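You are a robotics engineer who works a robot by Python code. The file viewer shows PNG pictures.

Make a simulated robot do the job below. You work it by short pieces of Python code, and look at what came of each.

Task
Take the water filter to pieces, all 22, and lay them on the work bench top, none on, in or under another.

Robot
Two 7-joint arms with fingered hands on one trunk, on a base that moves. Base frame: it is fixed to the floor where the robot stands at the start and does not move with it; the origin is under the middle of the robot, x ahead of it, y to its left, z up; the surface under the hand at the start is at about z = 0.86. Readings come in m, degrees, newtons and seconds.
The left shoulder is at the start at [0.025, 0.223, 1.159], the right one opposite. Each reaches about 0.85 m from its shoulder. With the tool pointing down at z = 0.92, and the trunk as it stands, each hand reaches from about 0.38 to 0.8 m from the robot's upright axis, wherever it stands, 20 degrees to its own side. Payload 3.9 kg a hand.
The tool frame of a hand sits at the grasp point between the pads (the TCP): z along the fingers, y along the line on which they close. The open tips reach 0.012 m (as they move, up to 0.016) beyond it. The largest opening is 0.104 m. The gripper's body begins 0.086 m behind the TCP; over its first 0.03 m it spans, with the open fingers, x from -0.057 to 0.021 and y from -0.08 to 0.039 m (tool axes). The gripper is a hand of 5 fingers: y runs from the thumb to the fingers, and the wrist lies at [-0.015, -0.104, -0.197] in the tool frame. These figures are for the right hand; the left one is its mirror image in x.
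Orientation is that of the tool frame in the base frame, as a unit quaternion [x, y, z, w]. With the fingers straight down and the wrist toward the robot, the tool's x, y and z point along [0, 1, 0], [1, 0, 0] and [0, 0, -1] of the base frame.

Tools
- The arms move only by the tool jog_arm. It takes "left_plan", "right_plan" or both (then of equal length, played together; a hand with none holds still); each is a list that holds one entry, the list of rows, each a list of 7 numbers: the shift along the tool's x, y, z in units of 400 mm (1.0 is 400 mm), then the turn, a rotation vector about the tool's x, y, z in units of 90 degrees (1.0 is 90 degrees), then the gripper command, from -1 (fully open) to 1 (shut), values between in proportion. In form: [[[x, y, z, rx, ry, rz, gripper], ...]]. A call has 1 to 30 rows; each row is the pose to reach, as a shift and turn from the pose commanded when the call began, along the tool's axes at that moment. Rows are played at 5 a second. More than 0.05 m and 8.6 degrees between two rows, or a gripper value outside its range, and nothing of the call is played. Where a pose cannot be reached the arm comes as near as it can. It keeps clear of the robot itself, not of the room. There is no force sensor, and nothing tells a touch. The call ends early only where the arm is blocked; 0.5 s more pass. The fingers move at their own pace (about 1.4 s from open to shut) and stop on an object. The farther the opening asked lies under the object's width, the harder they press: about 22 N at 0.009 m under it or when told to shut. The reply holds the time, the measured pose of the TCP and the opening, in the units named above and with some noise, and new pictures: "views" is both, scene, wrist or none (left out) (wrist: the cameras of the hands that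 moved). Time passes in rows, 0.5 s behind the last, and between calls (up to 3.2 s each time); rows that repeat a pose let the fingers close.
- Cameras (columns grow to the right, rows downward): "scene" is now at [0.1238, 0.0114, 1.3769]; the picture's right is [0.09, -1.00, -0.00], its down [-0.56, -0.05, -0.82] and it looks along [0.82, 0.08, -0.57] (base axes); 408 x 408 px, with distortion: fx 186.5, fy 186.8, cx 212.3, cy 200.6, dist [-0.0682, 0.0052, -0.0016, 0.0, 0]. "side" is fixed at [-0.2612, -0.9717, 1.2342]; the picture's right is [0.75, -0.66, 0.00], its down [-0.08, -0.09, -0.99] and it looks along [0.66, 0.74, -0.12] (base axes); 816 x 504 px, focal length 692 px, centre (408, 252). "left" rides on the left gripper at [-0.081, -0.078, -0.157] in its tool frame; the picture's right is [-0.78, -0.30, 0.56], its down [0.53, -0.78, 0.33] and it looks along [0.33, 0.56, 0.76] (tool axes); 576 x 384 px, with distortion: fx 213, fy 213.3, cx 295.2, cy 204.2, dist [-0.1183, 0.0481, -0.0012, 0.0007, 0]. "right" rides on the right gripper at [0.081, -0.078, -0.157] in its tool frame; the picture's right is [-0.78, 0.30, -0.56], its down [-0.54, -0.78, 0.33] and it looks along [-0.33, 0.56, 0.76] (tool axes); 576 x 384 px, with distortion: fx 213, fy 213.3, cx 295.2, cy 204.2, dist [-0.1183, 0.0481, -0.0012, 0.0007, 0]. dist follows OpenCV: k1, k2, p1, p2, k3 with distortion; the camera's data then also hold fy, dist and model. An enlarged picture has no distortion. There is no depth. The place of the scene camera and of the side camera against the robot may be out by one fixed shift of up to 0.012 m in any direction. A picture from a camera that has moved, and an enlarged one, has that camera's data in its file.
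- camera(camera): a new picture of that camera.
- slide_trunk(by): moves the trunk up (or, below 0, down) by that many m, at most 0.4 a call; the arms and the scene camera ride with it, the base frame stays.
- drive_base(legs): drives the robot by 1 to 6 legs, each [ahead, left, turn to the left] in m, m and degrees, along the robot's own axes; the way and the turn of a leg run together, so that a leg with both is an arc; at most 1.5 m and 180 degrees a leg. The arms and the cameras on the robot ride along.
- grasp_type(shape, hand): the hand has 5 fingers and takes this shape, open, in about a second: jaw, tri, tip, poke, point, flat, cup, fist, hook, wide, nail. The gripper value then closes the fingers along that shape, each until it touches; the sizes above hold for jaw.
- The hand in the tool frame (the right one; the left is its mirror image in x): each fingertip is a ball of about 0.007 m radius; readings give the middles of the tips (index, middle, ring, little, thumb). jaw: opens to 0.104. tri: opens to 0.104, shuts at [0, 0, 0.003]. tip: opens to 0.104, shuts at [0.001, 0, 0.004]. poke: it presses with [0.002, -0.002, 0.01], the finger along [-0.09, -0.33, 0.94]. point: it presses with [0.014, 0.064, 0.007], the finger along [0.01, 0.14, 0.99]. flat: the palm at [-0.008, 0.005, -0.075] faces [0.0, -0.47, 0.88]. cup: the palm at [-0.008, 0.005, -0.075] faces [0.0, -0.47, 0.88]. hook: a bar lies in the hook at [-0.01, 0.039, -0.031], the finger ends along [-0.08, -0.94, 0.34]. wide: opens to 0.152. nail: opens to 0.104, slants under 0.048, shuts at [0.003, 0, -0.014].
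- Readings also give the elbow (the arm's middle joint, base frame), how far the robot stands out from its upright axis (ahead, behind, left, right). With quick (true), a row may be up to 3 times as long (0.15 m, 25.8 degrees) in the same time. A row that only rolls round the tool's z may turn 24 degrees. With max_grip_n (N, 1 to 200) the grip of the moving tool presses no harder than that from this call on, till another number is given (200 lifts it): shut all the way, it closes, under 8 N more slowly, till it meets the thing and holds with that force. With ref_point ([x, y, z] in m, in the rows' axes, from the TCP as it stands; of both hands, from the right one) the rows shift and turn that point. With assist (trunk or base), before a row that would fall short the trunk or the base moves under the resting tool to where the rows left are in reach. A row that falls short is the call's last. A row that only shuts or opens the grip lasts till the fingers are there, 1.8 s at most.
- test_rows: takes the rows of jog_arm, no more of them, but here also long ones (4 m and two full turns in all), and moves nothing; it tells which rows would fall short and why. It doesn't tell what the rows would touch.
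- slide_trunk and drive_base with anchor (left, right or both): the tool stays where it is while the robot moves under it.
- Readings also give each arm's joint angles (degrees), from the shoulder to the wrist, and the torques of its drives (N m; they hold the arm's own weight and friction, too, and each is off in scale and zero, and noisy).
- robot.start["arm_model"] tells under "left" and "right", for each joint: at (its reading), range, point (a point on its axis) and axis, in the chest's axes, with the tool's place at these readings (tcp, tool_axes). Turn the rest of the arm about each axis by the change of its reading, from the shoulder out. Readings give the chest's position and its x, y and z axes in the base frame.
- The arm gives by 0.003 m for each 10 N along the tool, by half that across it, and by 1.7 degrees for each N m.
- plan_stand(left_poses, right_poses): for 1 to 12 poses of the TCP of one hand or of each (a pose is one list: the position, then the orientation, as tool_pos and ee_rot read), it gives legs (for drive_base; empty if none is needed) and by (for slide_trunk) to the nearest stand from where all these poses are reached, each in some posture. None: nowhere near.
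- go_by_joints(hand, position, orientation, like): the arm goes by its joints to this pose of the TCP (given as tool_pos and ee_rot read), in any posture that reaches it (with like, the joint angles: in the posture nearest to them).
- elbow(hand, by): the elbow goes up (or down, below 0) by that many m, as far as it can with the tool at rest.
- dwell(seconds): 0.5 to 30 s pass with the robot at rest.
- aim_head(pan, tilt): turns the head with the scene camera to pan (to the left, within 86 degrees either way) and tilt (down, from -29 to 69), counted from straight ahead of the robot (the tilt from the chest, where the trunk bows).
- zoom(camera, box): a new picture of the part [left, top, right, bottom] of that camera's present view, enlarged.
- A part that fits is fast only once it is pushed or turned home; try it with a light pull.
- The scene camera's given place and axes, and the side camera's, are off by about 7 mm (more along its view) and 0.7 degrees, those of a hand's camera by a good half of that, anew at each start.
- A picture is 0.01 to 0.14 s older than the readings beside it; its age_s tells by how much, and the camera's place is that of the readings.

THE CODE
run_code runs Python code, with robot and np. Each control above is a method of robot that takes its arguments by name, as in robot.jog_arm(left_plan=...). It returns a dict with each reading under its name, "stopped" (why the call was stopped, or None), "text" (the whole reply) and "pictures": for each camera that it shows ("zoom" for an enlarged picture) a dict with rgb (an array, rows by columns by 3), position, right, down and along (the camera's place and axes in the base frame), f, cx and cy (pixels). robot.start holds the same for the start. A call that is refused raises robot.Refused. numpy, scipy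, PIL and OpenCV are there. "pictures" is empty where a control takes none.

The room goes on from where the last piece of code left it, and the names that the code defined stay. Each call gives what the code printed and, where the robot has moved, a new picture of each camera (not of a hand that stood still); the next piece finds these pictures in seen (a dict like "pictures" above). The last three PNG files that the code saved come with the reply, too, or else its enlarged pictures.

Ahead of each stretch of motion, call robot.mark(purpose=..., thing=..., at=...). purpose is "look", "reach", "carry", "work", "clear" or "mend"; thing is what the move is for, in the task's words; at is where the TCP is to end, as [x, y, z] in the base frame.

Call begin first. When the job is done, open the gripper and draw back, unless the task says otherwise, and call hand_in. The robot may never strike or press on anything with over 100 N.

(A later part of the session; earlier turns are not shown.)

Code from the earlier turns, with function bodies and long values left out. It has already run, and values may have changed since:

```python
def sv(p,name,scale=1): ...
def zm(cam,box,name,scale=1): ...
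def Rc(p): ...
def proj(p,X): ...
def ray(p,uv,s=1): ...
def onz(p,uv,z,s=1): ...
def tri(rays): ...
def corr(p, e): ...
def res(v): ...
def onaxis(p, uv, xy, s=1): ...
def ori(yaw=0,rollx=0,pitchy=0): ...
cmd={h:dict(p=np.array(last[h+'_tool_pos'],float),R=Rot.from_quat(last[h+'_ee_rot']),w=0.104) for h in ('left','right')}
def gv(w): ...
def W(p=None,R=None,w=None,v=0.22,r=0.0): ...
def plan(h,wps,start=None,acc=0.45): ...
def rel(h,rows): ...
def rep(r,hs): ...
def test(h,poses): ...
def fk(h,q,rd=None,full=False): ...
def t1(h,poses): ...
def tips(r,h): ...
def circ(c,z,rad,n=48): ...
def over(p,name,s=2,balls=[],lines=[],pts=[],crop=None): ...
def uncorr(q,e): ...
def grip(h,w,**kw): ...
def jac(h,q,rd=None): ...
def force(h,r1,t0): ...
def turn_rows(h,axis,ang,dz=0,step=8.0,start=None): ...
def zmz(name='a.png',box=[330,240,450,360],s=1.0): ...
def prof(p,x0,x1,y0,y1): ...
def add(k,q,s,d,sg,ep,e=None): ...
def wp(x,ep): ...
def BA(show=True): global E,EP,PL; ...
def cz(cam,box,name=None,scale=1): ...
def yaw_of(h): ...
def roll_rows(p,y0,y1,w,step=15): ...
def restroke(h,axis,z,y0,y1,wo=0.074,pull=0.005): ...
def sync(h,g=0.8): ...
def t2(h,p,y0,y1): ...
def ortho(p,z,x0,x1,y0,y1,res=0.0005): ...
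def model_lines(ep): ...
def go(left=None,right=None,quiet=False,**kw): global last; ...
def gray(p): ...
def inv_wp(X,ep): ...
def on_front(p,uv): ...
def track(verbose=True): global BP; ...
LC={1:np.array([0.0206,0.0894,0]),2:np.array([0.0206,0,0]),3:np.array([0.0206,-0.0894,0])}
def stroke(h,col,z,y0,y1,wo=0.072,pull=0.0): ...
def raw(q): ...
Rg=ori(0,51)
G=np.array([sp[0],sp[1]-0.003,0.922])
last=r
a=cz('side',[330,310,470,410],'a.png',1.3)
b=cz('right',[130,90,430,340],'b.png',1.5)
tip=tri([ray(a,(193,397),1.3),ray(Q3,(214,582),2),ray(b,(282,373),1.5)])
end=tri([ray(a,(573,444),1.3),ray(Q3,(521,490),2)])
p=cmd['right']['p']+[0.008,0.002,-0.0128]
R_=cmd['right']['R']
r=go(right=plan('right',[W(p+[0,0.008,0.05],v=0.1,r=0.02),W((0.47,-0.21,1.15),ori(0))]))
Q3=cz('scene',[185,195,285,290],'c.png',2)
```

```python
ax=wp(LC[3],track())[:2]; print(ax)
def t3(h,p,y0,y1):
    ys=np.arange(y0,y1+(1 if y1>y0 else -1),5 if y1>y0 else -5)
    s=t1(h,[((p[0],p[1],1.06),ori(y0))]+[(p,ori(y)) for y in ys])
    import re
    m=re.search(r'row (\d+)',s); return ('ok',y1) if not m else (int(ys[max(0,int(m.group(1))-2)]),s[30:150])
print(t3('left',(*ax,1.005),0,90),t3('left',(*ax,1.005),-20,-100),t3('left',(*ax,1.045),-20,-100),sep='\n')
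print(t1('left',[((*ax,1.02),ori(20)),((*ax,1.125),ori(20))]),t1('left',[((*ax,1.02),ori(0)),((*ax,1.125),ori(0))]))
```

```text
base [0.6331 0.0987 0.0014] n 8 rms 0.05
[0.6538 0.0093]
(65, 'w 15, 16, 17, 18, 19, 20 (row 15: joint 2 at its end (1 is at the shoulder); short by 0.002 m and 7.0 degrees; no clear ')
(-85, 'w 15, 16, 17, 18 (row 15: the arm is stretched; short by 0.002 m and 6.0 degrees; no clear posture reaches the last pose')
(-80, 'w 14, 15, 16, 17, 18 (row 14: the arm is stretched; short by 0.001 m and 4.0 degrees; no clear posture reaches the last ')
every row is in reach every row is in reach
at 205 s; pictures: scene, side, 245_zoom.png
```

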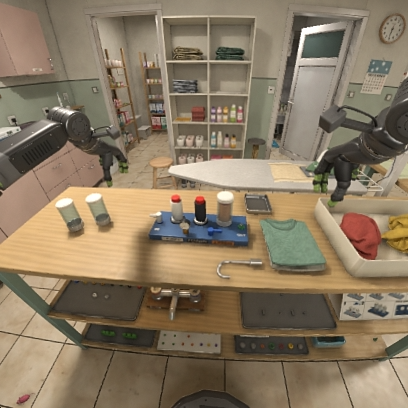

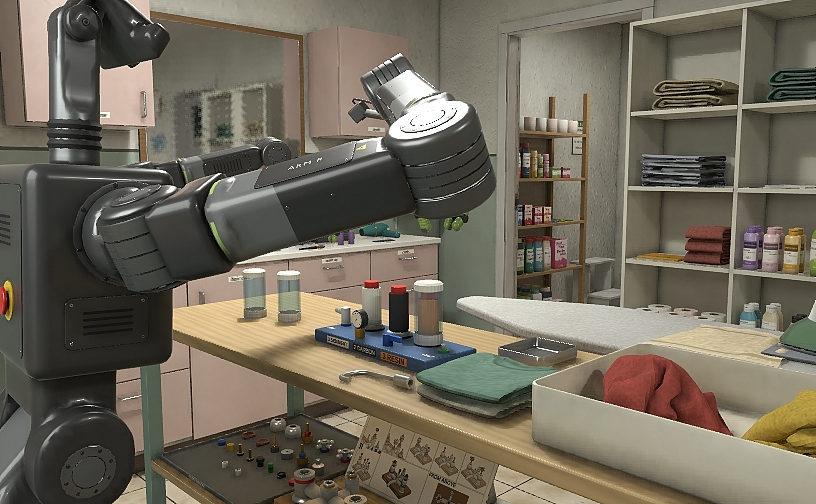

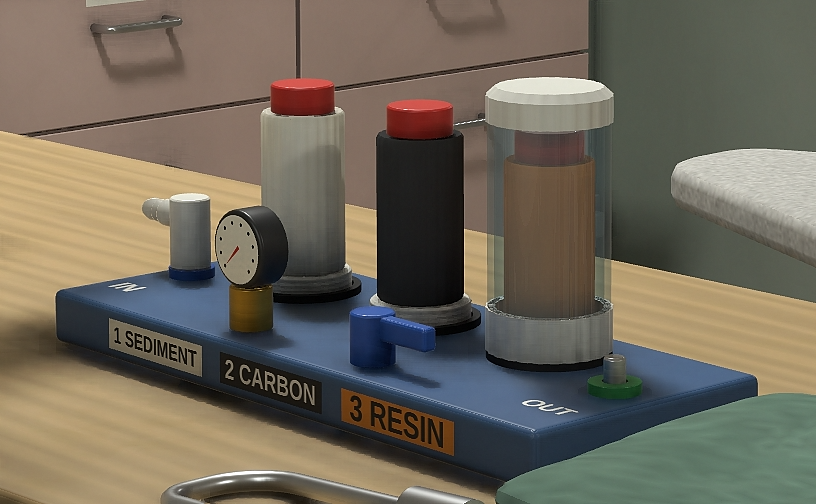

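```python
robot.mark(purpose='reach',thing='resin housing',at=[*map(float,ax),1.003])
sync('left',0.6)
r=go(left=plan('left',[W((0.65,0.12,1.065),ori(-55),r=0.05),W((*ax,1.05),ori(-70),w=0.076,r=0.012),W((*ax,1.03),ori(-74),v=0.08)]))
sync('left',0.6)
r=go(left=plan('left',[W((*ax,1.003),ori(-79),v=0.06)]))
e=np.array(r['left_tool_pos'])-[*ax,1.003]; p=cmd['left']['p']-(0.7*e if np.linalg.norm(e)>0.002 else 0)
r=go(left=([(p,ori(-79),0.074)] if np.linalg.norm(e)>0.002 else [])+[(p,ori(-79),0.0)],max_grip_n=22); print(r['left_fingertips'])
robot.mark(purpose='work',thing='resin housing',at=[*map(float,ax),1.01])
r=go(left=roll_rows(p,-79,56,0.0)); track()
a=cz('side',[330,240,450,360],'a.png',1)
```

```text
left t 208.9 pos [0.6514 0.0102 1.0302] err mm [-2.4  0.9  0.2] deg [ 0.1  0.4 -0.1] w 0.075 q [95.4, 0.0, -72.1, 21.5, 104.1, -77.0, -54.4] tq [21.29, 0.81, 3.74, 1.64, 0.63, 0.37, 0.06]
left t 210.7 pos [0.6525 0.0096 1.0103] err mm [-1.3  0.3  7.3] deg [0.2 0.  1.5] w 0.075 q [97.0, -9.4, -79.2, 0.9, 114.0, -80.1, -68.8] tq [21.3, 0.93, 1.55, 0.41, 0.59, 0.2, 0.02]
STOPPED None {'left hand out of reach, approached as far as the arm can': 'row 3 (row 3: joint 4 at its end (1 is at the shoulder); short by 0.008 m and 2.0 degrees)'}
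Traceback (most recent call last):
  File "code49", line 6, in <module>
    r=go(left=plan('left',[W((*ax,1.003),ori(-79),v=0.06)]))
  File "code35", line 16, in go
    raise RuntimeError('stopped')
RuntimeError: stopped
at 211 s; pictures: scene, left, side
```

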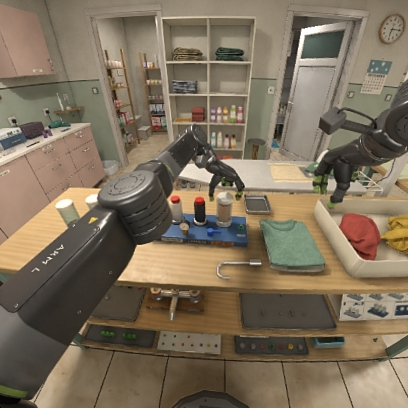

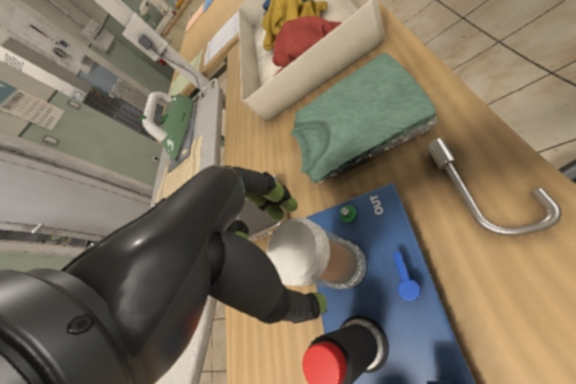

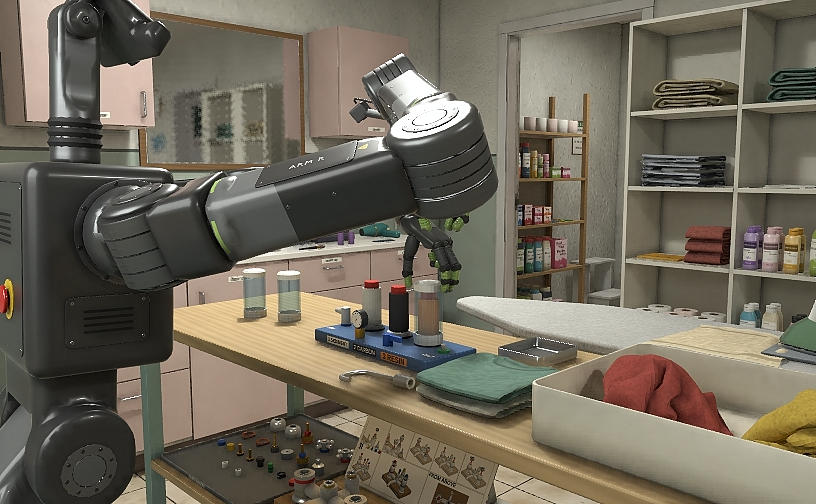

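```python
r=go(left=plan('left',[W((*ax,1.003),ori(-71),v=0.08)]))
e=np.array(r['left_tool_pos'])-[*ax,1.003]; big=np.linalg.norm(e)>0.0022; p=cmd['left']['p']-(0.7*e if big else 0)
r=go(left=([(p,ori(-71),0.074)] if big else [])+[(p,ori(-71),0.0)],max_grip_n=22); print(r['left_fingertips'])
robot.mark(purpose='work',thing='resin housing',at=[*map(float,ax),1.01])
r=go(left=roll_rows(p,-71,52,0.0)); track()
stroke('left',3,1.004,-71,54)
a=cz('side',[330,240,450,360],'a.png',1)
```

```text
left t 212.5 pos [0.6548 0.0085 1.0019] err mm [ 1.  -0.8 -1.1] deg [-0.3  0.3 -0.1] w 0.075 q [93.1, 3.4, -74.3, 29.0, 104.0, -72.3, -48.8] tq [22.28, -0.02, 4.44, 1.11, 0.58, 0.4, 0.02]
left t 214.9 pos [0.6549 0.0084 1.0014] err mm [ 1.1 -0.9 -1.6] deg [-0.3  0.3 -0.2] w 0.0466 q [93.0, 3.7, -74.4, 29.7, 103.9, -72.2, -48.6] tq [23.72, 1.66, 5.01, 1.01, 0.59, 0.44, 0.12]
[[-0.0089, 0.0313, 0.0042], [0.0086, 0.0323, 0.0032], [0.0242, -0.0056, -0.0634], [0.0371, -0.0057, -0.0699], [0.0005, -0.0326, 0.0027]]
left t 217.7 pos [0.6559 0.0104 1.0027] err mm [ 2.1  1.1 -0.3] deg [-0.2  0.1  0.1] w 0.0452 q [98.9, -14.1, -95.9, 27.3, 62.4, -93.2, 91.7] tq [22.72, 0.72, 3.08, -1.84, -1.02, -0.88, -0.02]
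base [0.6334 0.0989 0.005 ] n 7 rms 0.03
t 227.3 e [-0.5 -1.1 -0.5] [-0.8 -1.3 -1. ] end [ 1.8 -1.9  0.9] tq [20.09, 1.22, 1.85, -1.48, -0.86, -1.09, -0.13] q [97.8, -16.9, -94.0, 21.4, 60.3, -92.8, 90.5] base [0.6333 0.099  0.005 ]
at 227 s; pictures: scene, left, side, a.png
```

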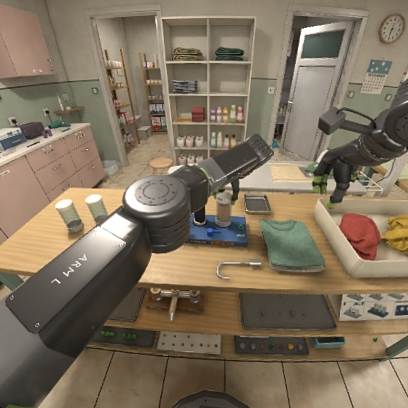

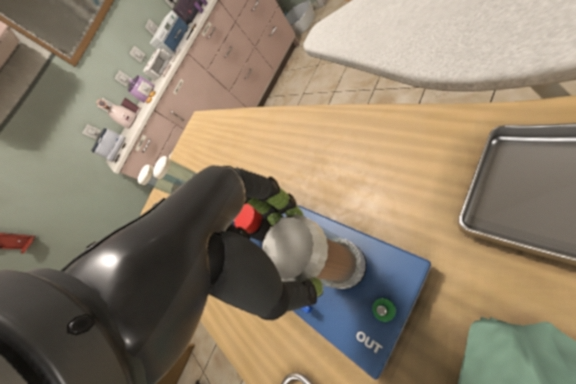

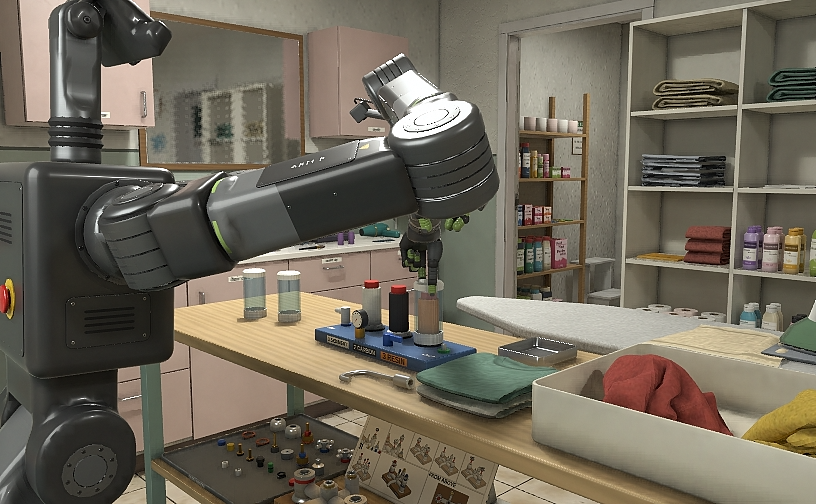

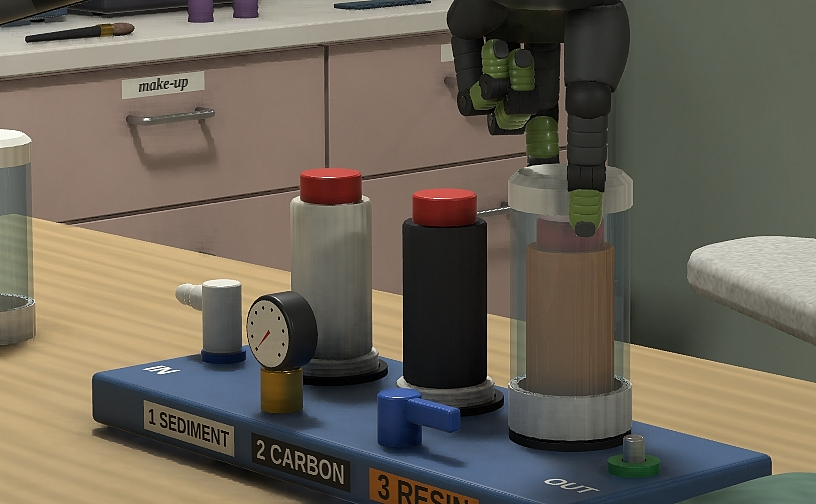

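```python
for i in range(6): stroke('left',3,1.0048+0.0008*i,-71,53)
print(stroke('left',3,1.0095,-71,52,pull=0.007)); print(last['left_fingertips'],last['left_tool_pos'])
a=cz('side',[370,250,470,360],'a.png',1)
b=cz('scene',[200,180,250,235],'b.png',1.5)
```

```text
t 235.9 e [ 0.8 -0.2  1.3] [ 0.9 -0.9 -0.7] end [-0.1 -1.7  0.4] tq [20.29, 1.88, 2.39, -1.53, -0.92, -1.0, -0.15] q [98.8, -15.5, -93.4, 24.3, 60.3, -94.0, 90.9] base [0.6333 0.099  0.005 ]
t 244.7 e [-0.7 -0.1  0.4] [-0.1 -1.5 -1.6] end [ 1.3 -1.5  0.5] tq [19.26, 1.62, 2.03, -1.68, -0.87, -1.46, -0.18] q [98.5, -15.7, -94.7, 23.7, 61.3, -92.9, 90.5] base [0.6333 0.099  0.005 ]
t 253.4 e [-1.   0.2  1.5] [-1.1  0.4  1.5] end [ 1.7 -2.   2. ] tq [18.4, 1.34, 1.95, -1.7, -0.59, -0.62, -0.08] q [98.0, -16.7, -93.6, 21.9, 59.7, -93.0, 89.9] base [0.6333 0.099  0.005 ]
t 261.9 e [ 0.4 -0.4  0.4] [ 0.7 -0.8  0. ] end [ 2.4 -1.7  1.2] tq [19.87, 2.68, 1.84, -2.06, -1.2, -1.3, -0.18] q [98.4, -16.0, -93.4, 23.1, 60.0, -93.3, 90.2] base [0.6333 0.099  0.005 ]
t 270.8 e [-0.3 -1.1  0.9] [-0.8 -0.9  1.1] end [ 1.8 -0.8  1.6] tq [18.38, 1.39, 2.57, -1.1, -0.43, -0.97, -0.08] q [98.2, -15.7, -94.4, 23.8, 60.7, -93.0, 90.7] base [0.6333 0.099  0.005 ]
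t 279.9 e [-0.3 -0.4  1. ] [-0.1 -1.6  1.6] end [2.8 0.6 1.3] tq [18.79, 1.54, 2.62, -1.09, -0.3, -1.56, -0.23] q [99.4, -15.6, -95.3, 24.2, 61.9, -93.5, 90.7] base [0.6333 0.099  0.0048]
t 288.8 e [ 0.1 -1.3  2.3] [-0.3  0.   1.8] end [0.1 0.  8.7] tq [20.99, 0.6, 2.89, -1.45, -0.88, -0.05, 0.01] q [99.7, -15.1, -94.1, 24.8, 61.4, -93.9, 89.4] base [0.6333 0.099  0.0048]
0.006899999999999906
[[-0.009, 0.0328, 0.0041], [0.0086, 0.0331, 0.0039], [0.0253, -0.0049, -0.0662], [0.0364, -0.0057, -0.0713], [0.0005, -0.0326, 0.0021]] [0.6544, 0.0097, 1.0182]
at 289 s; pictures: scene, left, side, a.png, b.png
```

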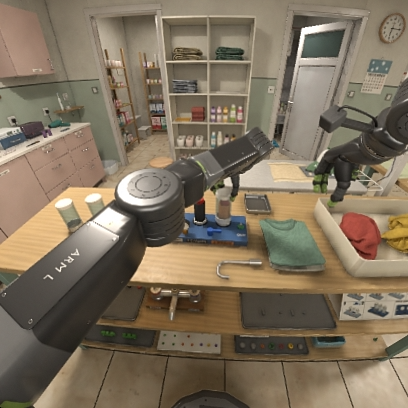

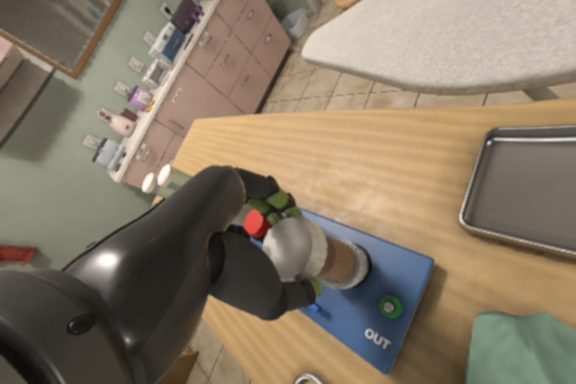

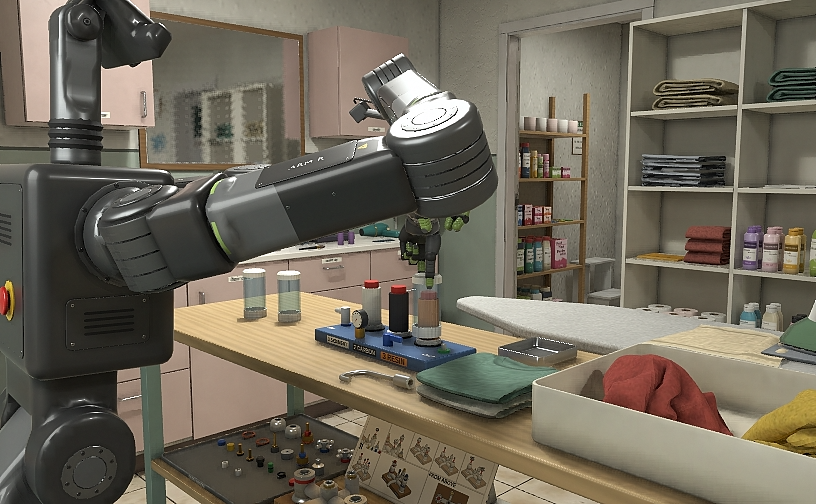

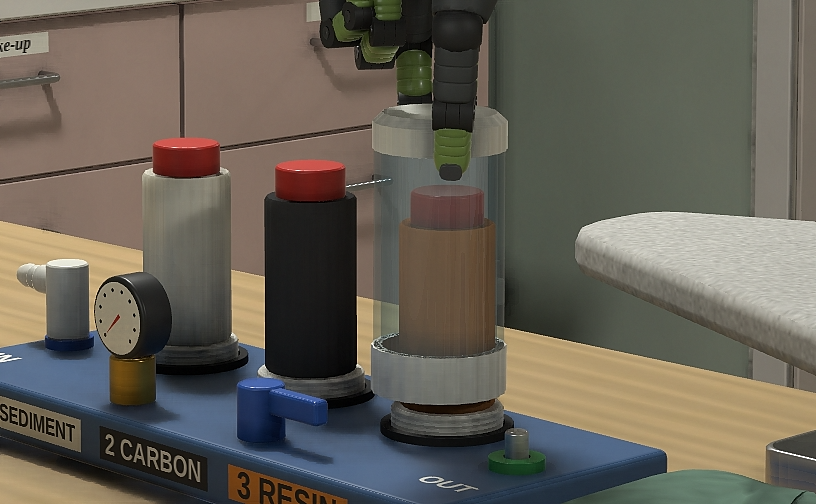

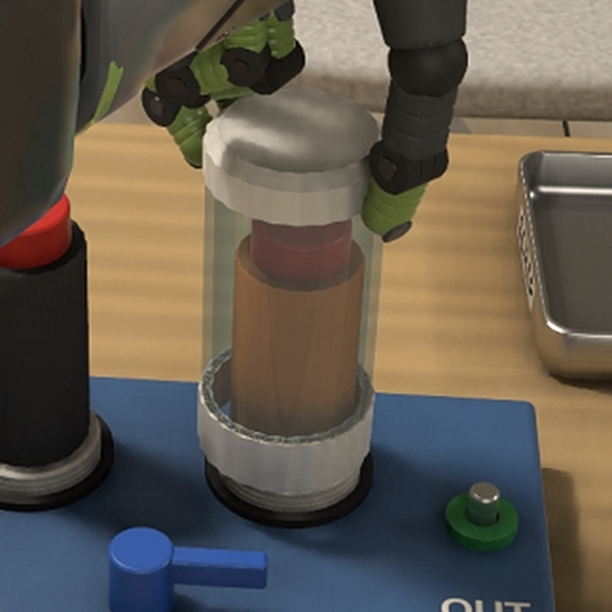

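```python
zb=onaxis(a,(439,391),ax)[1]; off=last['left_tool_pos'][2]-zb; print(zb,off)
robot.mark(purpose='carry',thing='resin housing',at=[0.685,0.41,0.860+off])
sync('left',0.6)
p=cmd['left']['p']+[0.002,-0.0025,0]
r=go(left=plan('left',[W(p+[0,0,0.008],ori(50),v=0.06),W((p[0],p[1],1.127),ori(15),v=0.10)]))
a=cz('side',[370,230,470,340],'a.png',1)
```

```text
0.91 0.10819999999999996
left t 291.5 pos [0.657  0.0083 1.1286] err mm [0.8 1.3 1.6] deg [-0.1  0.4  0.2] w 0.0466 q [110.8, -0.3, -89.9, 45.7, 70.9, -84.3, 60.6] tq [21.1, 1.03, 5.32, -1.88, -0.63, 0.4, 0.01]
at 292 s; pictures: scene, left, side, a.png
```

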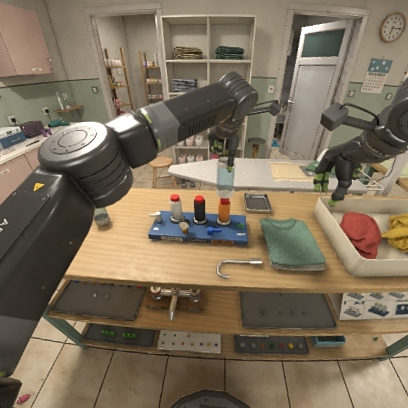

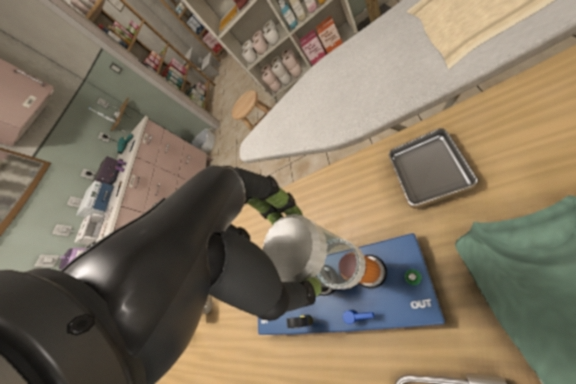

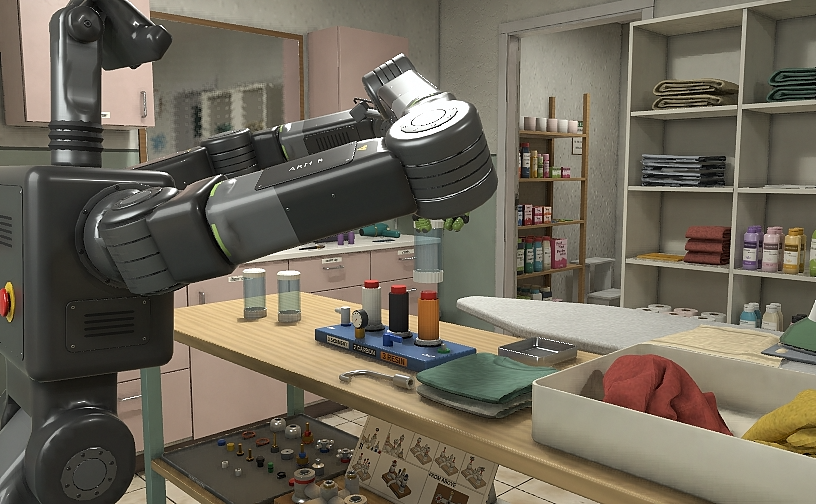

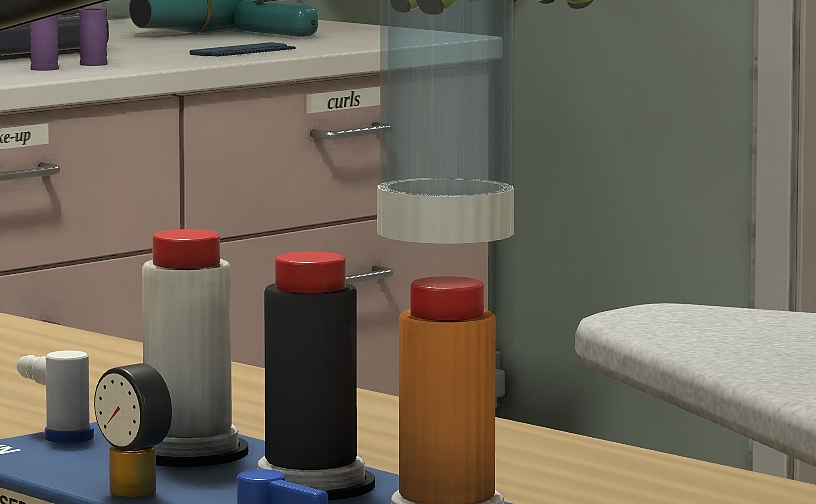

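```python
print([onaxis(a,uv,ax) for uv in [(411,283),(411,315),(484,283),(399,315),(496,315)]])
r=go(left=plan('left',[W((0.67,0.29,1.127),ori(15),r=0.06),W((0.688,0.408,1.04),r=0.04),W((0.688,0.408,0.977),v=0.1),W((0.688,0.408,0.9675),v=0.03)]))
a=cz('side',[290,275,350,330],'a.png',1)
```

```text
[(-0.0149, 0.9972), (-0.0148, 0.9833), (0.0164, 0.9974), (-0.02, 0.9833), (0.0216, 0.9836)]
left t 295.3 pos [0.6901 0.4077 0.97  ] err mm [ 2.1 -0.3  2.5] deg [-0.3  0.1  0.3] w 0.0462 q [92.3, 41.5, -87.3, 50.9, 71.5, -58.4, 29.2] tq [16.98, -0.09, 5.54, -0.89, -0.39, 0.45, -0.07]
at 295 s; pictures: scene, left, side, a.png
```

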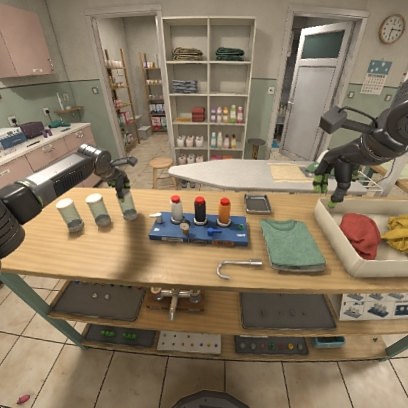

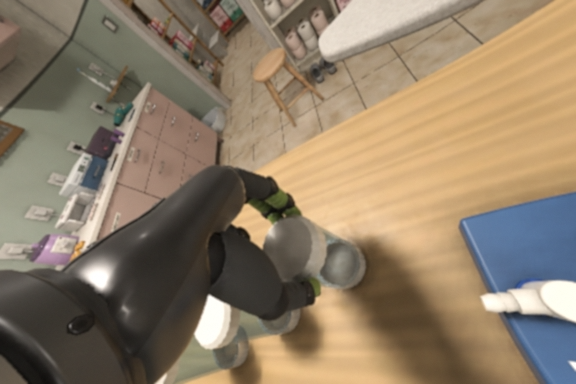

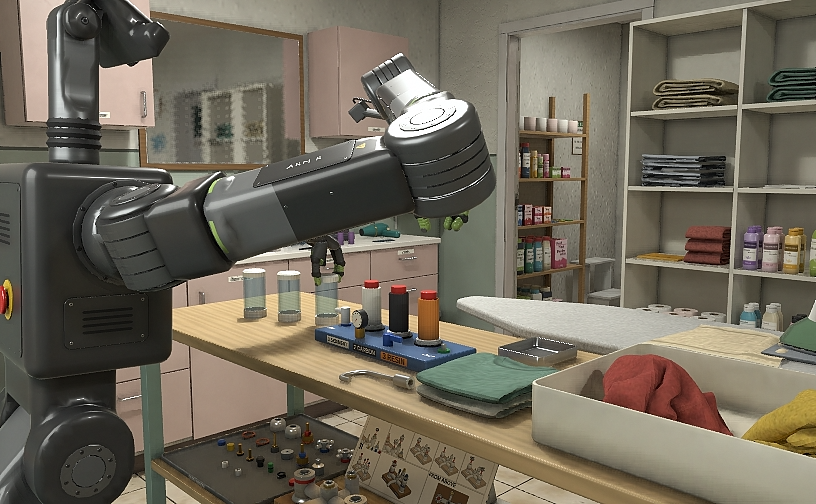

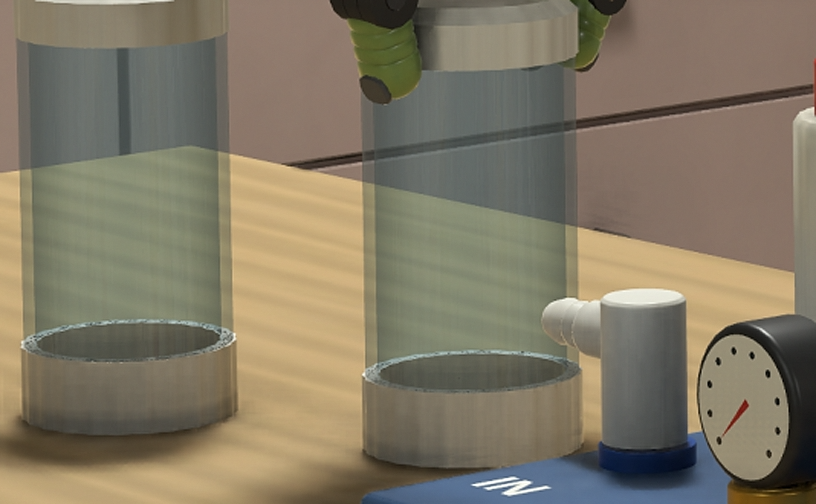

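```python
def release_rows(h,w,n=3):
    c=cmd[h]; return [(c['p'],c['R'],w)]*n, dict(p=c['p'],R=c['R'],w=w)
def approach(h,via,tgt,R,w,above=0.025,pre=None,v=0.06):
    # flowing move to a spot over the target, one correction from the reading, then down
    tgt=np.array(tgt,float); rows,st=pre if pre else ([],None)
    r=go(**{h:rows+plan(h,via+[W(tgt+[0,0,above+0.02],R,w=w,r=0.015),W(tgt+[0,0,above],v=0.1)],start=st)})
    return r
def descend(h,tgt,v=0.06,w=None,g=0.75):
    sync(h,g); return go(**{h:plan(h,[W(tgt,v=v,w=w)])})
robot.mark(purpose='clear',thing='resin housing',at=[0.688,0.408,1.03])
rows,st=release_rows('left',0.08); go(left=rows,quiet=True)
a1=wp(LC[1],track())[:2]
robot.mark(purpose='reach',thing='red cap of the sediment cartridge',at=[*map(float,a1),0.996])
r=approach('left',[W((0.688,0.408,1.05),r=0.03)],(*a1,0.996),ori(0),0.05,above=0.022)
r=descend('left',(*a1,0.996))
r=grip('left',0.0,max_grip_n=22); t0=r['left_joint torques']
robot.mark(purpose='work',thing='red cap of the sediment cartridge',at=[*map(float,a1),1.005])
r=go(left=plan('left',[W(cmd['left']['p']+[0,0,0.009],v=0.02)])); print(force('left',r,t0),r['left_fingertips'])
a=cz('side',[335,250,435,350],'a.png',1.3)
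```

```text
base [0.6333 0.099  0.0047] n 8 rms 0.05
left t 300.3 pos [0.6534 0.1879 1.0177] err mm [-0.1 -0.6 -0.3] deg [-0.2  0.   0. ] w 0.0486 q [97.4, 33.4, -88.4, 74.2, 67.5, -67.4, 45.0] tq [19.69, -0.45, 7.79, -0.99, -0.4, 0.49, -0.02]
left t 301.3 pos [0.6526 0.1893 0.996 ] err mm [-0.9  0.8  0. ] deg [-0.2  0.  -0.2] w 0.0495 q [95.3, 33.7, -88.8, 74.9, 65.8, -65.7, 46.1] tq [19.22, -0.61, 7.46, -0.57, -0.53, 0.52, 0.05]
left t 303.4 pos [0.6527 0.1891 0.9963] err mm [-0.8  0.6  0.3] deg [-0.2  0.   0. ] w 0.0211 q [95.3, 33.7, -88.8, 74.9, 65.8, -65.7, 46.1] tq [19.36, 0.24, 7.24, -0.48, -0.44, 0.39, 0.02]
tips [[-0.0087, 0.0166, 0.0039], [0.0088, 0.0175, 0.0041], [0.0247, -0.007, -0.0629], [0.036, -0.0078, -0.0677], [-0.0002, -0.0211, 0.0026]]
left t 304.4 pos [0.6528 0.188  1.0052] err mm [-0.7 -0.5  0.2] deg [-0.2  0.   0. ] w 0.0207 q [96.0, 33.6, -88.3, 74.7, 66.3, -66.6, 45.5] tq [19.59, 0.03, 7.52, -0.76, -0.4, 0.39, -0.05]
[-0.4  0.1  0.6] [[-0.0087, 0.0166, 0.0039], [0.0088, 0.0175, 0.0041], [0.0248, -0.0053, -0.0656], [0.0368, -0.0059, -0.0712], [-0.0002, -0.0211, 0.0026]]
at 304 s; pictures: scene, left, side, a.png
```

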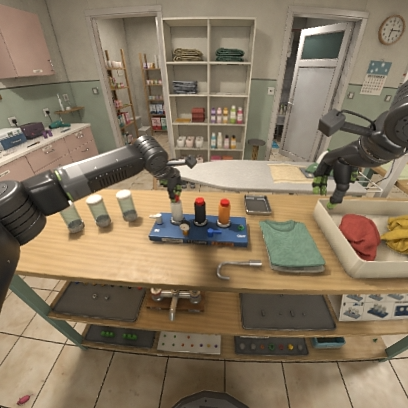

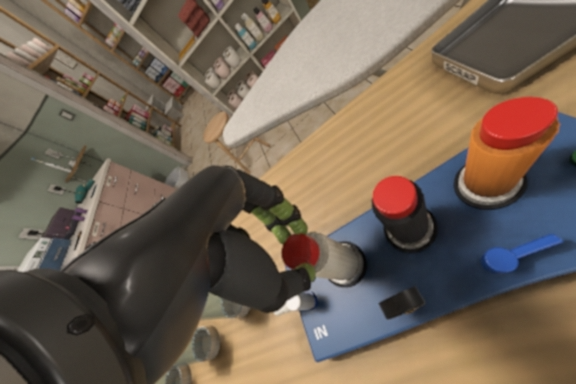

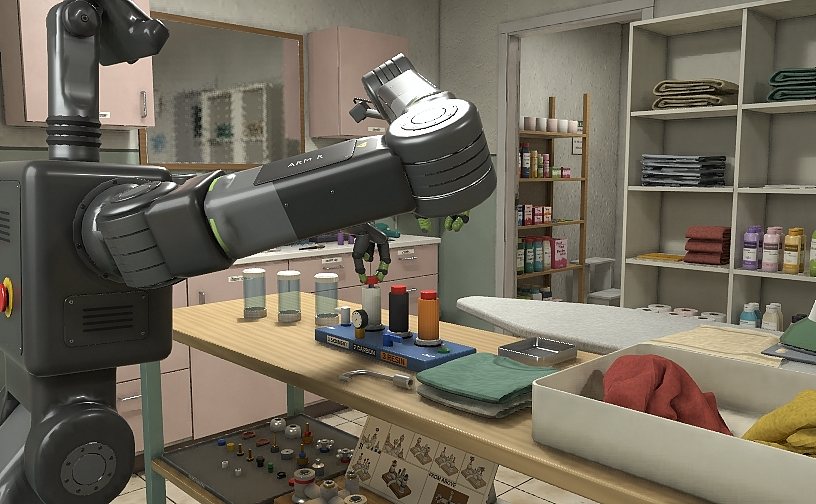

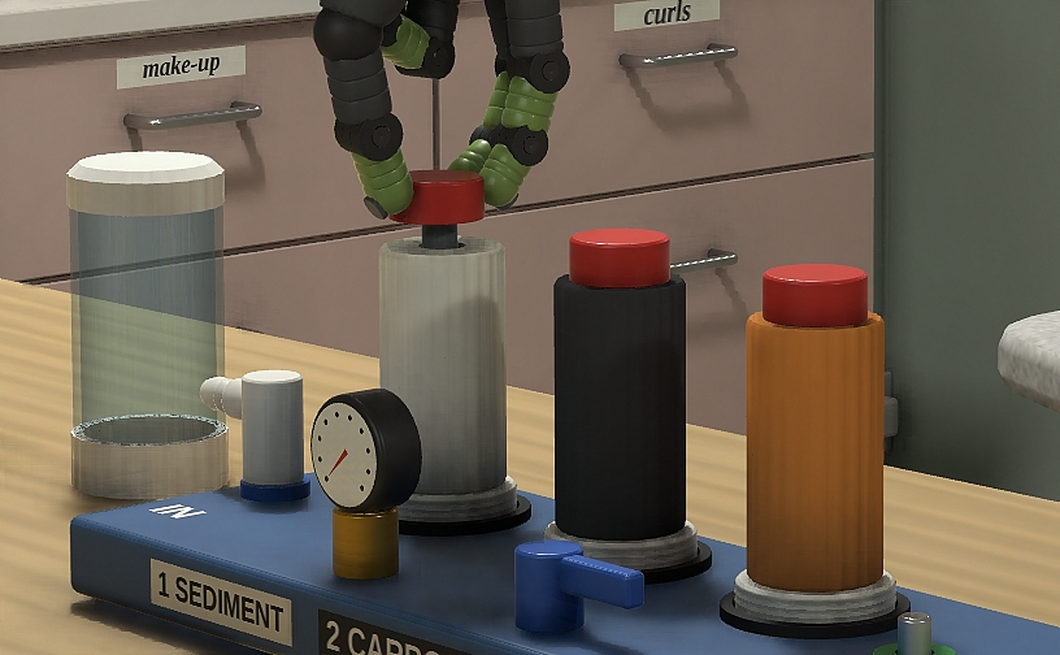

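```python
robot.mark(purpose='carry',thing='red cap of the sediment cartridge',at=[0.45,0.25,0.873])
r=go(left=plan('left',[W(cmd['left']['p']+[0.001,0,0.016],v=0.05)]))
a=cz('side',[345,255,405,305],'a.png',1.3)
b=cz('left',[260,200,400,310],'b.png',1.5)
```

```text
left t 305.9 pos [0.6553 0.1884 1.0203] err mm [ 0.8 -0.1 -0.7] deg [-0.2  0.   0. ] w 0.0207 q [97.1, 33.2, -87.4, 73.7, 67.3, -67.9, 44.3] tq [19.89, 0.16, 7.57, -0.44, -0.39, 0.38, -0.05]
at 306 s; pictures: scene, left, side, a.png, b.png
```

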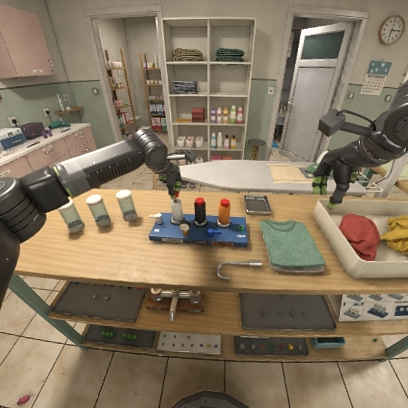

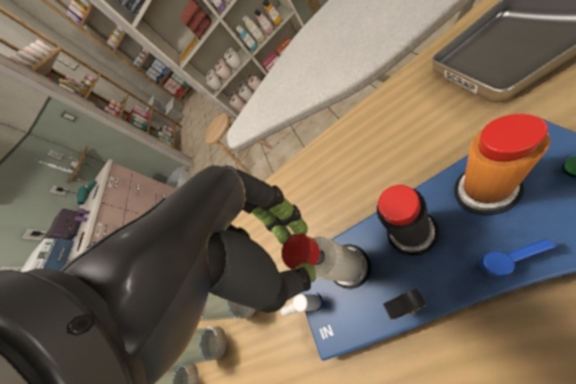

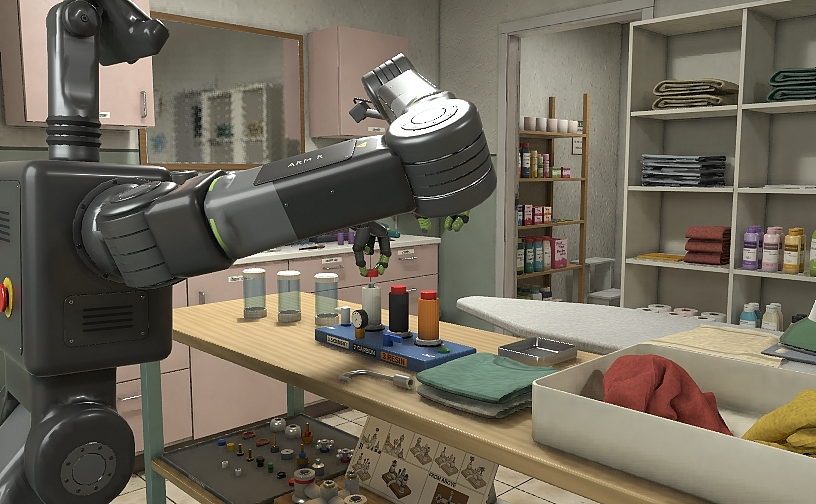

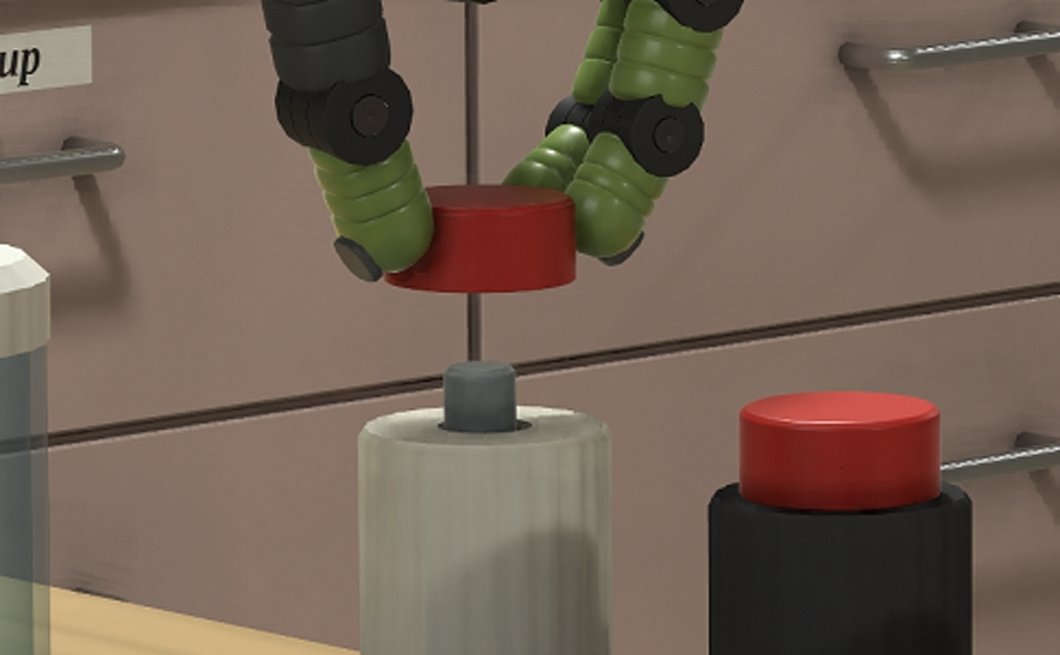

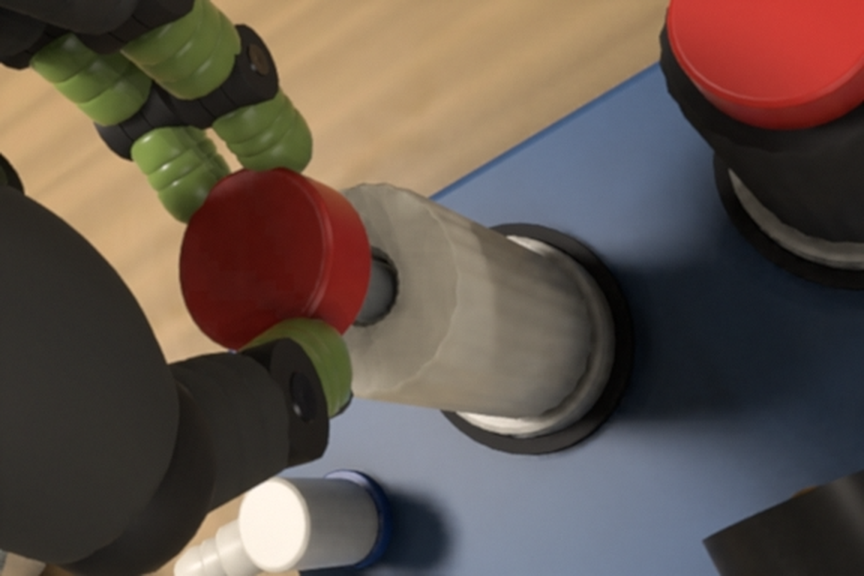

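```python
def put(h,via,xy,zc,R,hi=0.04):
    r=go(**{h:plan(h,via+[W((*xy,zc+hi),R,r=0.02),W((*xy,zc+0.009),v=0.1),W((*xy,zc-0.0005),v=0.03)])})
    e=r[h+'_tool_pos'][2]-zc
    if e>0.002:
        c=cmd[h]; r=go(**{h:[(c['p']-[0,0,min(e-0.0005,0.003)],c['R'],c['w'])]})
    return r
r=put('left',[W((0.56,0.225,1.02),r=0.05)],(0.452,0.255),0.873,ori(0))
a=cz('side',[200,315,280,375],'a.png',1)
```

```text
left t 308.6 pos [0.4546 0.255  0.8736] err mm [2.6 0.  1.1] deg [-0.2  0.2  0. ] w 0.021 q [82.5, 65.2, -95.8, 122.1, 43.3, -62.6, 69.9] tq [10.61, 1.96, 6.31, 0.94, -0.4, 0.04, 0.05]
at 309 s; pictures: scene, left, side, a.png
```

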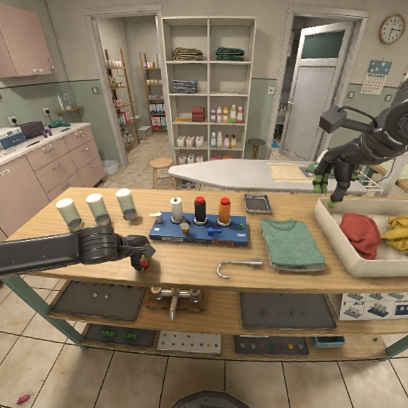

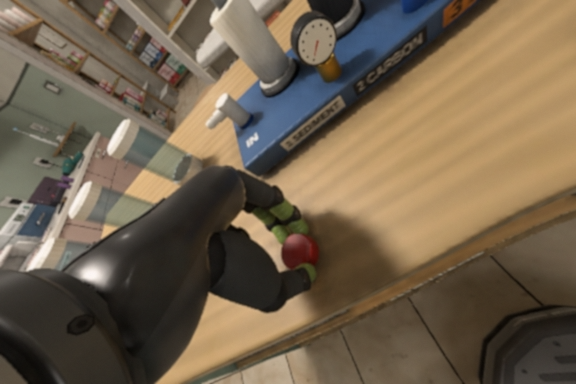

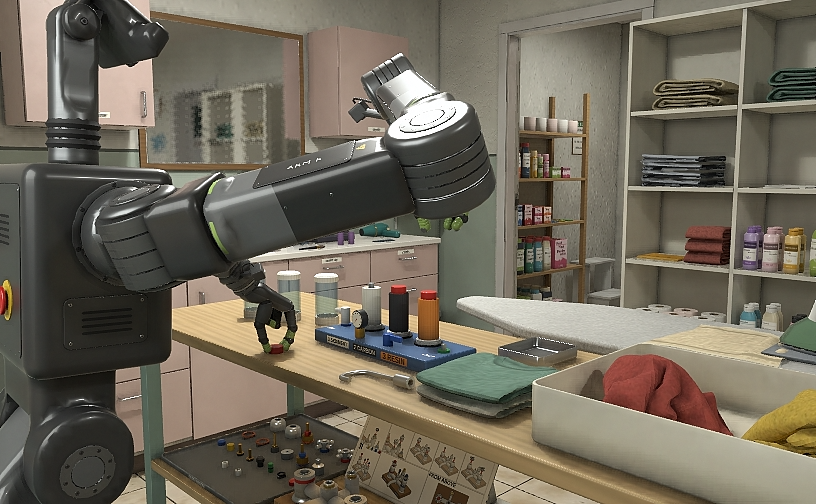

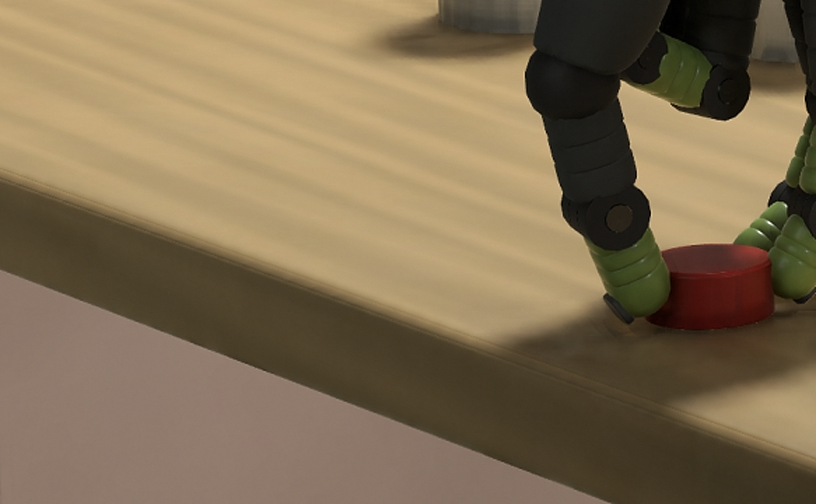

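```python
def let_go(h,w,thing,n=3):
    c=cmd[h]; robot.mark(purpose='clear',thing=thing,at=[float(x) for x in c['p']+[0,0,0.04]])
    go(**{h:[(c['p'],c['R'],w)]*n},quiet=True)
def fl(x): return [float(v) for v in x]
def redcap(i,name,via,dest):
    a=wp(LC[i],track())[:2]+[-0.0005,0]
    robot.mark(purpose='reach',thing=name,at=fl([*a,0.996]))
    approach('left',via,(*a,0.996),ori(0),0.05,above=0.022)
    descend('left',(*a,0.996))
    r=grip('left',0.0,quiet=True); zg=r['left_tool_pos'][2]; t0=r['left_joint torques']
    robot.mark(purpose='carry',thing=name,at=fl([*dest,0.873]))
    r=go(left=plan('left',[W(cmd['left']['p']+[0,0,0.010],v=0.025),W(cmd['left']['p']+[0,0,0.024],v=0.05)])); print(force('left',r,t0))
    return zg
let_go('left',0.05,'red cap of the sediment cartridge')
zg=redcap(2,'red cap of the carbon cartridge',[W(cmd['left']['p']+[0,0,0.07],r=0.04),W((0.56,0.15,1.045),r=0.05)],(0.452,0.19))
a=cz('side',[365,255,435,310],'a.png',1)
```

```text
base [0.6333 0.099  0.0047] n 8 rms 0.05
left t 313.2 pos [0.6529 0.0977 1.0172] err mm [-0.5 -1.4 -0.8] deg [-0.2  0.3 -0.2] w 0.0497 q [98.8, 22.0, -89.4, 70.3, 66.1, -70.4, 52.3] tq [20.43, 0.44, 7.23, -0.55, -0.54, 0.43, 0.05]
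left t 314.2 pos [0.6533 0.0983 0.9967] err mm [-0.1 -0.8  0.7] deg [-0.2  0.3 -0.2] w 0.0497 q [96.7, 22.5, -89.8, 71.0, 64.3, -68.9, 53.3] tq [19.49, 0.26, 6.96, -0.49, -0.6, 0.42, 0.03]
tips [[-0.0094, 0.0169, 0.0038], [0.0081, 0.0165, 0.0042], [0.0247, -0.0066, -0.0584], [0.0362, -0.0079, -0.0637], [0.0014, -0.0221, 0.0028]]
left t 317.1 pos [0.6549 0.0998 1.0208] err mm [1.5 0.7 0.8] deg [-0.2  0.3 -0.2] w 0.0206 q [98.4, 22.3, -88.4, 70.3, 65.7, -70.9, 51.7] tq [20.27, -0.39, 6.81, -0.84, -0.6, 0.36, -0.04]
[ 0.5  0.  -0.6]
at 317 s; pictures: scene, left, side, a.png
```

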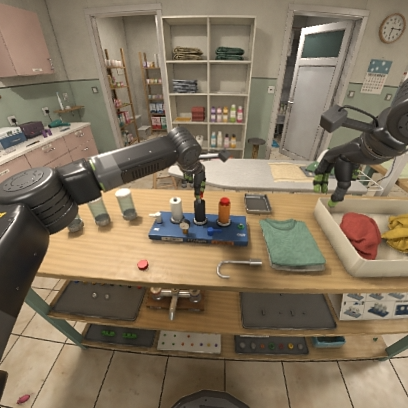

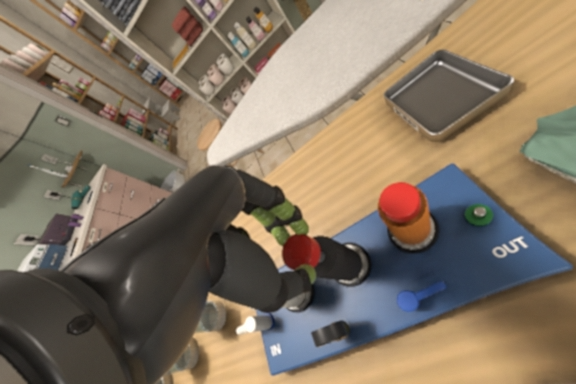

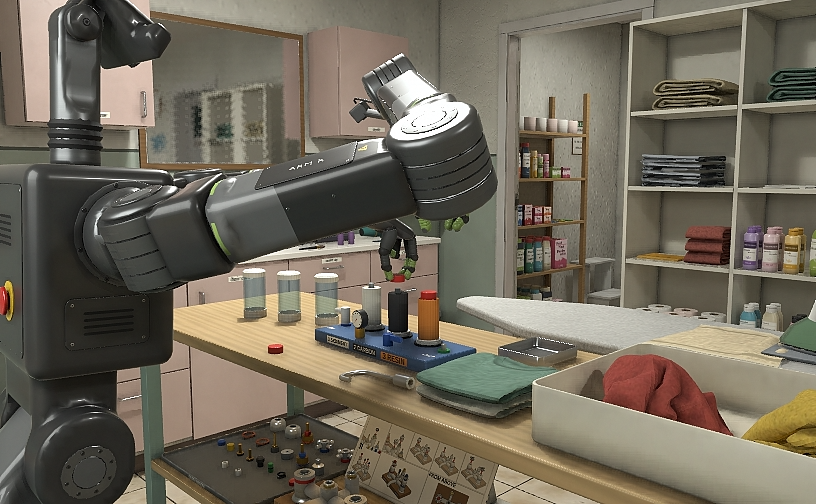

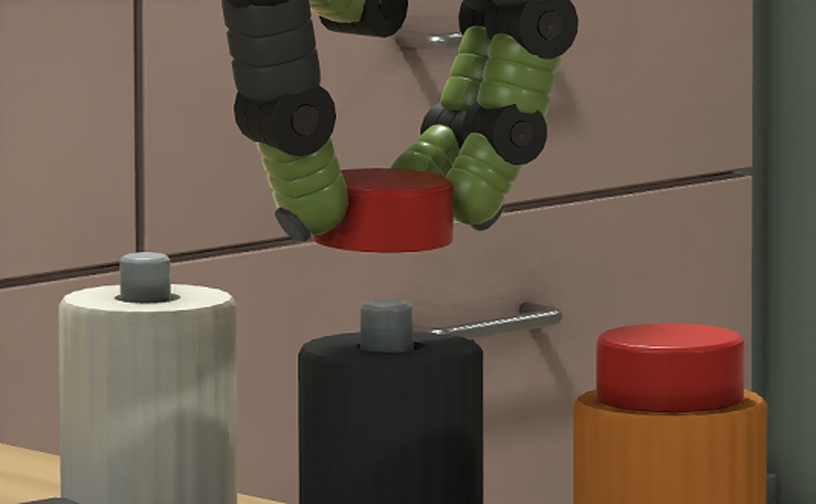

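```python
r=put('left',[W((0.55,0.14,1.02),r=0.05)],(0.452,0.193),0.860+zg-0.9833,ori(0))
let_go('left',0.05,'red cap of the carbon cartridge')
for k in LC: LC[k][0]=0.0198
zg=redcap(3,'red cap of the resin cartridge',[W(cmd['left']['p']+[0,0,0.07],r=0.04),W((0.56,0.08,1.045),r=0.05)],(0.452,0.13))
a=cz('side',[385,260,455,315],'a.png',1)
```

```text
left t 319.7 pos [0.4524 0.1953 0.8728] err mm [ 0.4  2.3 -0. ] deg [-0.4  0.2 -0.2] w 0.0217 q [85.0, 55.6, -98.4, 123.3, 41.4, -69.3, 79.1] tq [12.43, 1.16, 6.42, 0.86, -0.56, 0.13, -0.01]
base [0.6333 0.099  0.0047] n 8 rms 0.05
left t 324.4 pos [0.6539 0.011  1.0203] err mm [0.9 1.3 2.3] deg [-0.2  0.3  0. ] w 0.0497 q [97.7, 8.9, -88.0, 61.2, 63.4, -72.6, 55.9] tq [19.86, 0.78, 6.38, -0.26, -0.64, 0.44, 0.03]
left t 326.1 pos [0.6519 0.0096 0.996 ] err mm [-1.1 -0.1  0. ] deg [-0.2  0.2 -0.2] w 0.0497 q [95.5, 9.4, -88.7, 62.4, 61.5, -71.2, 57.4] tq [20.45, 0.33, 6.67, -0.7, -0.58, 0.39, -0.03]
tips [[-0.0087, 0.016, 0.0035], [0.0089, 0.0185, 0.0039], [0.0246, -0.0069, -0.0569], [0.0358, -0.0077, -0.0629], [-0.0007, -0.0227, 0.003]]
left t 329.1 pos [0.6535 0.0103 1.0188] err mm [ 0.5  0.6 -1.2] deg [-0.2  0.2 -0.2] w 0.0222 q [99.3, 9.2, -89.6, 61.8, 65.0, -72.3, 56.5] tq [20.14, 0.15, 6.51, -1.22, -0.56, 0.35, -0.04]
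[ 1.3 -0.1 -1.1]
at 329 s; pictures: scene, left, side, a.png
```

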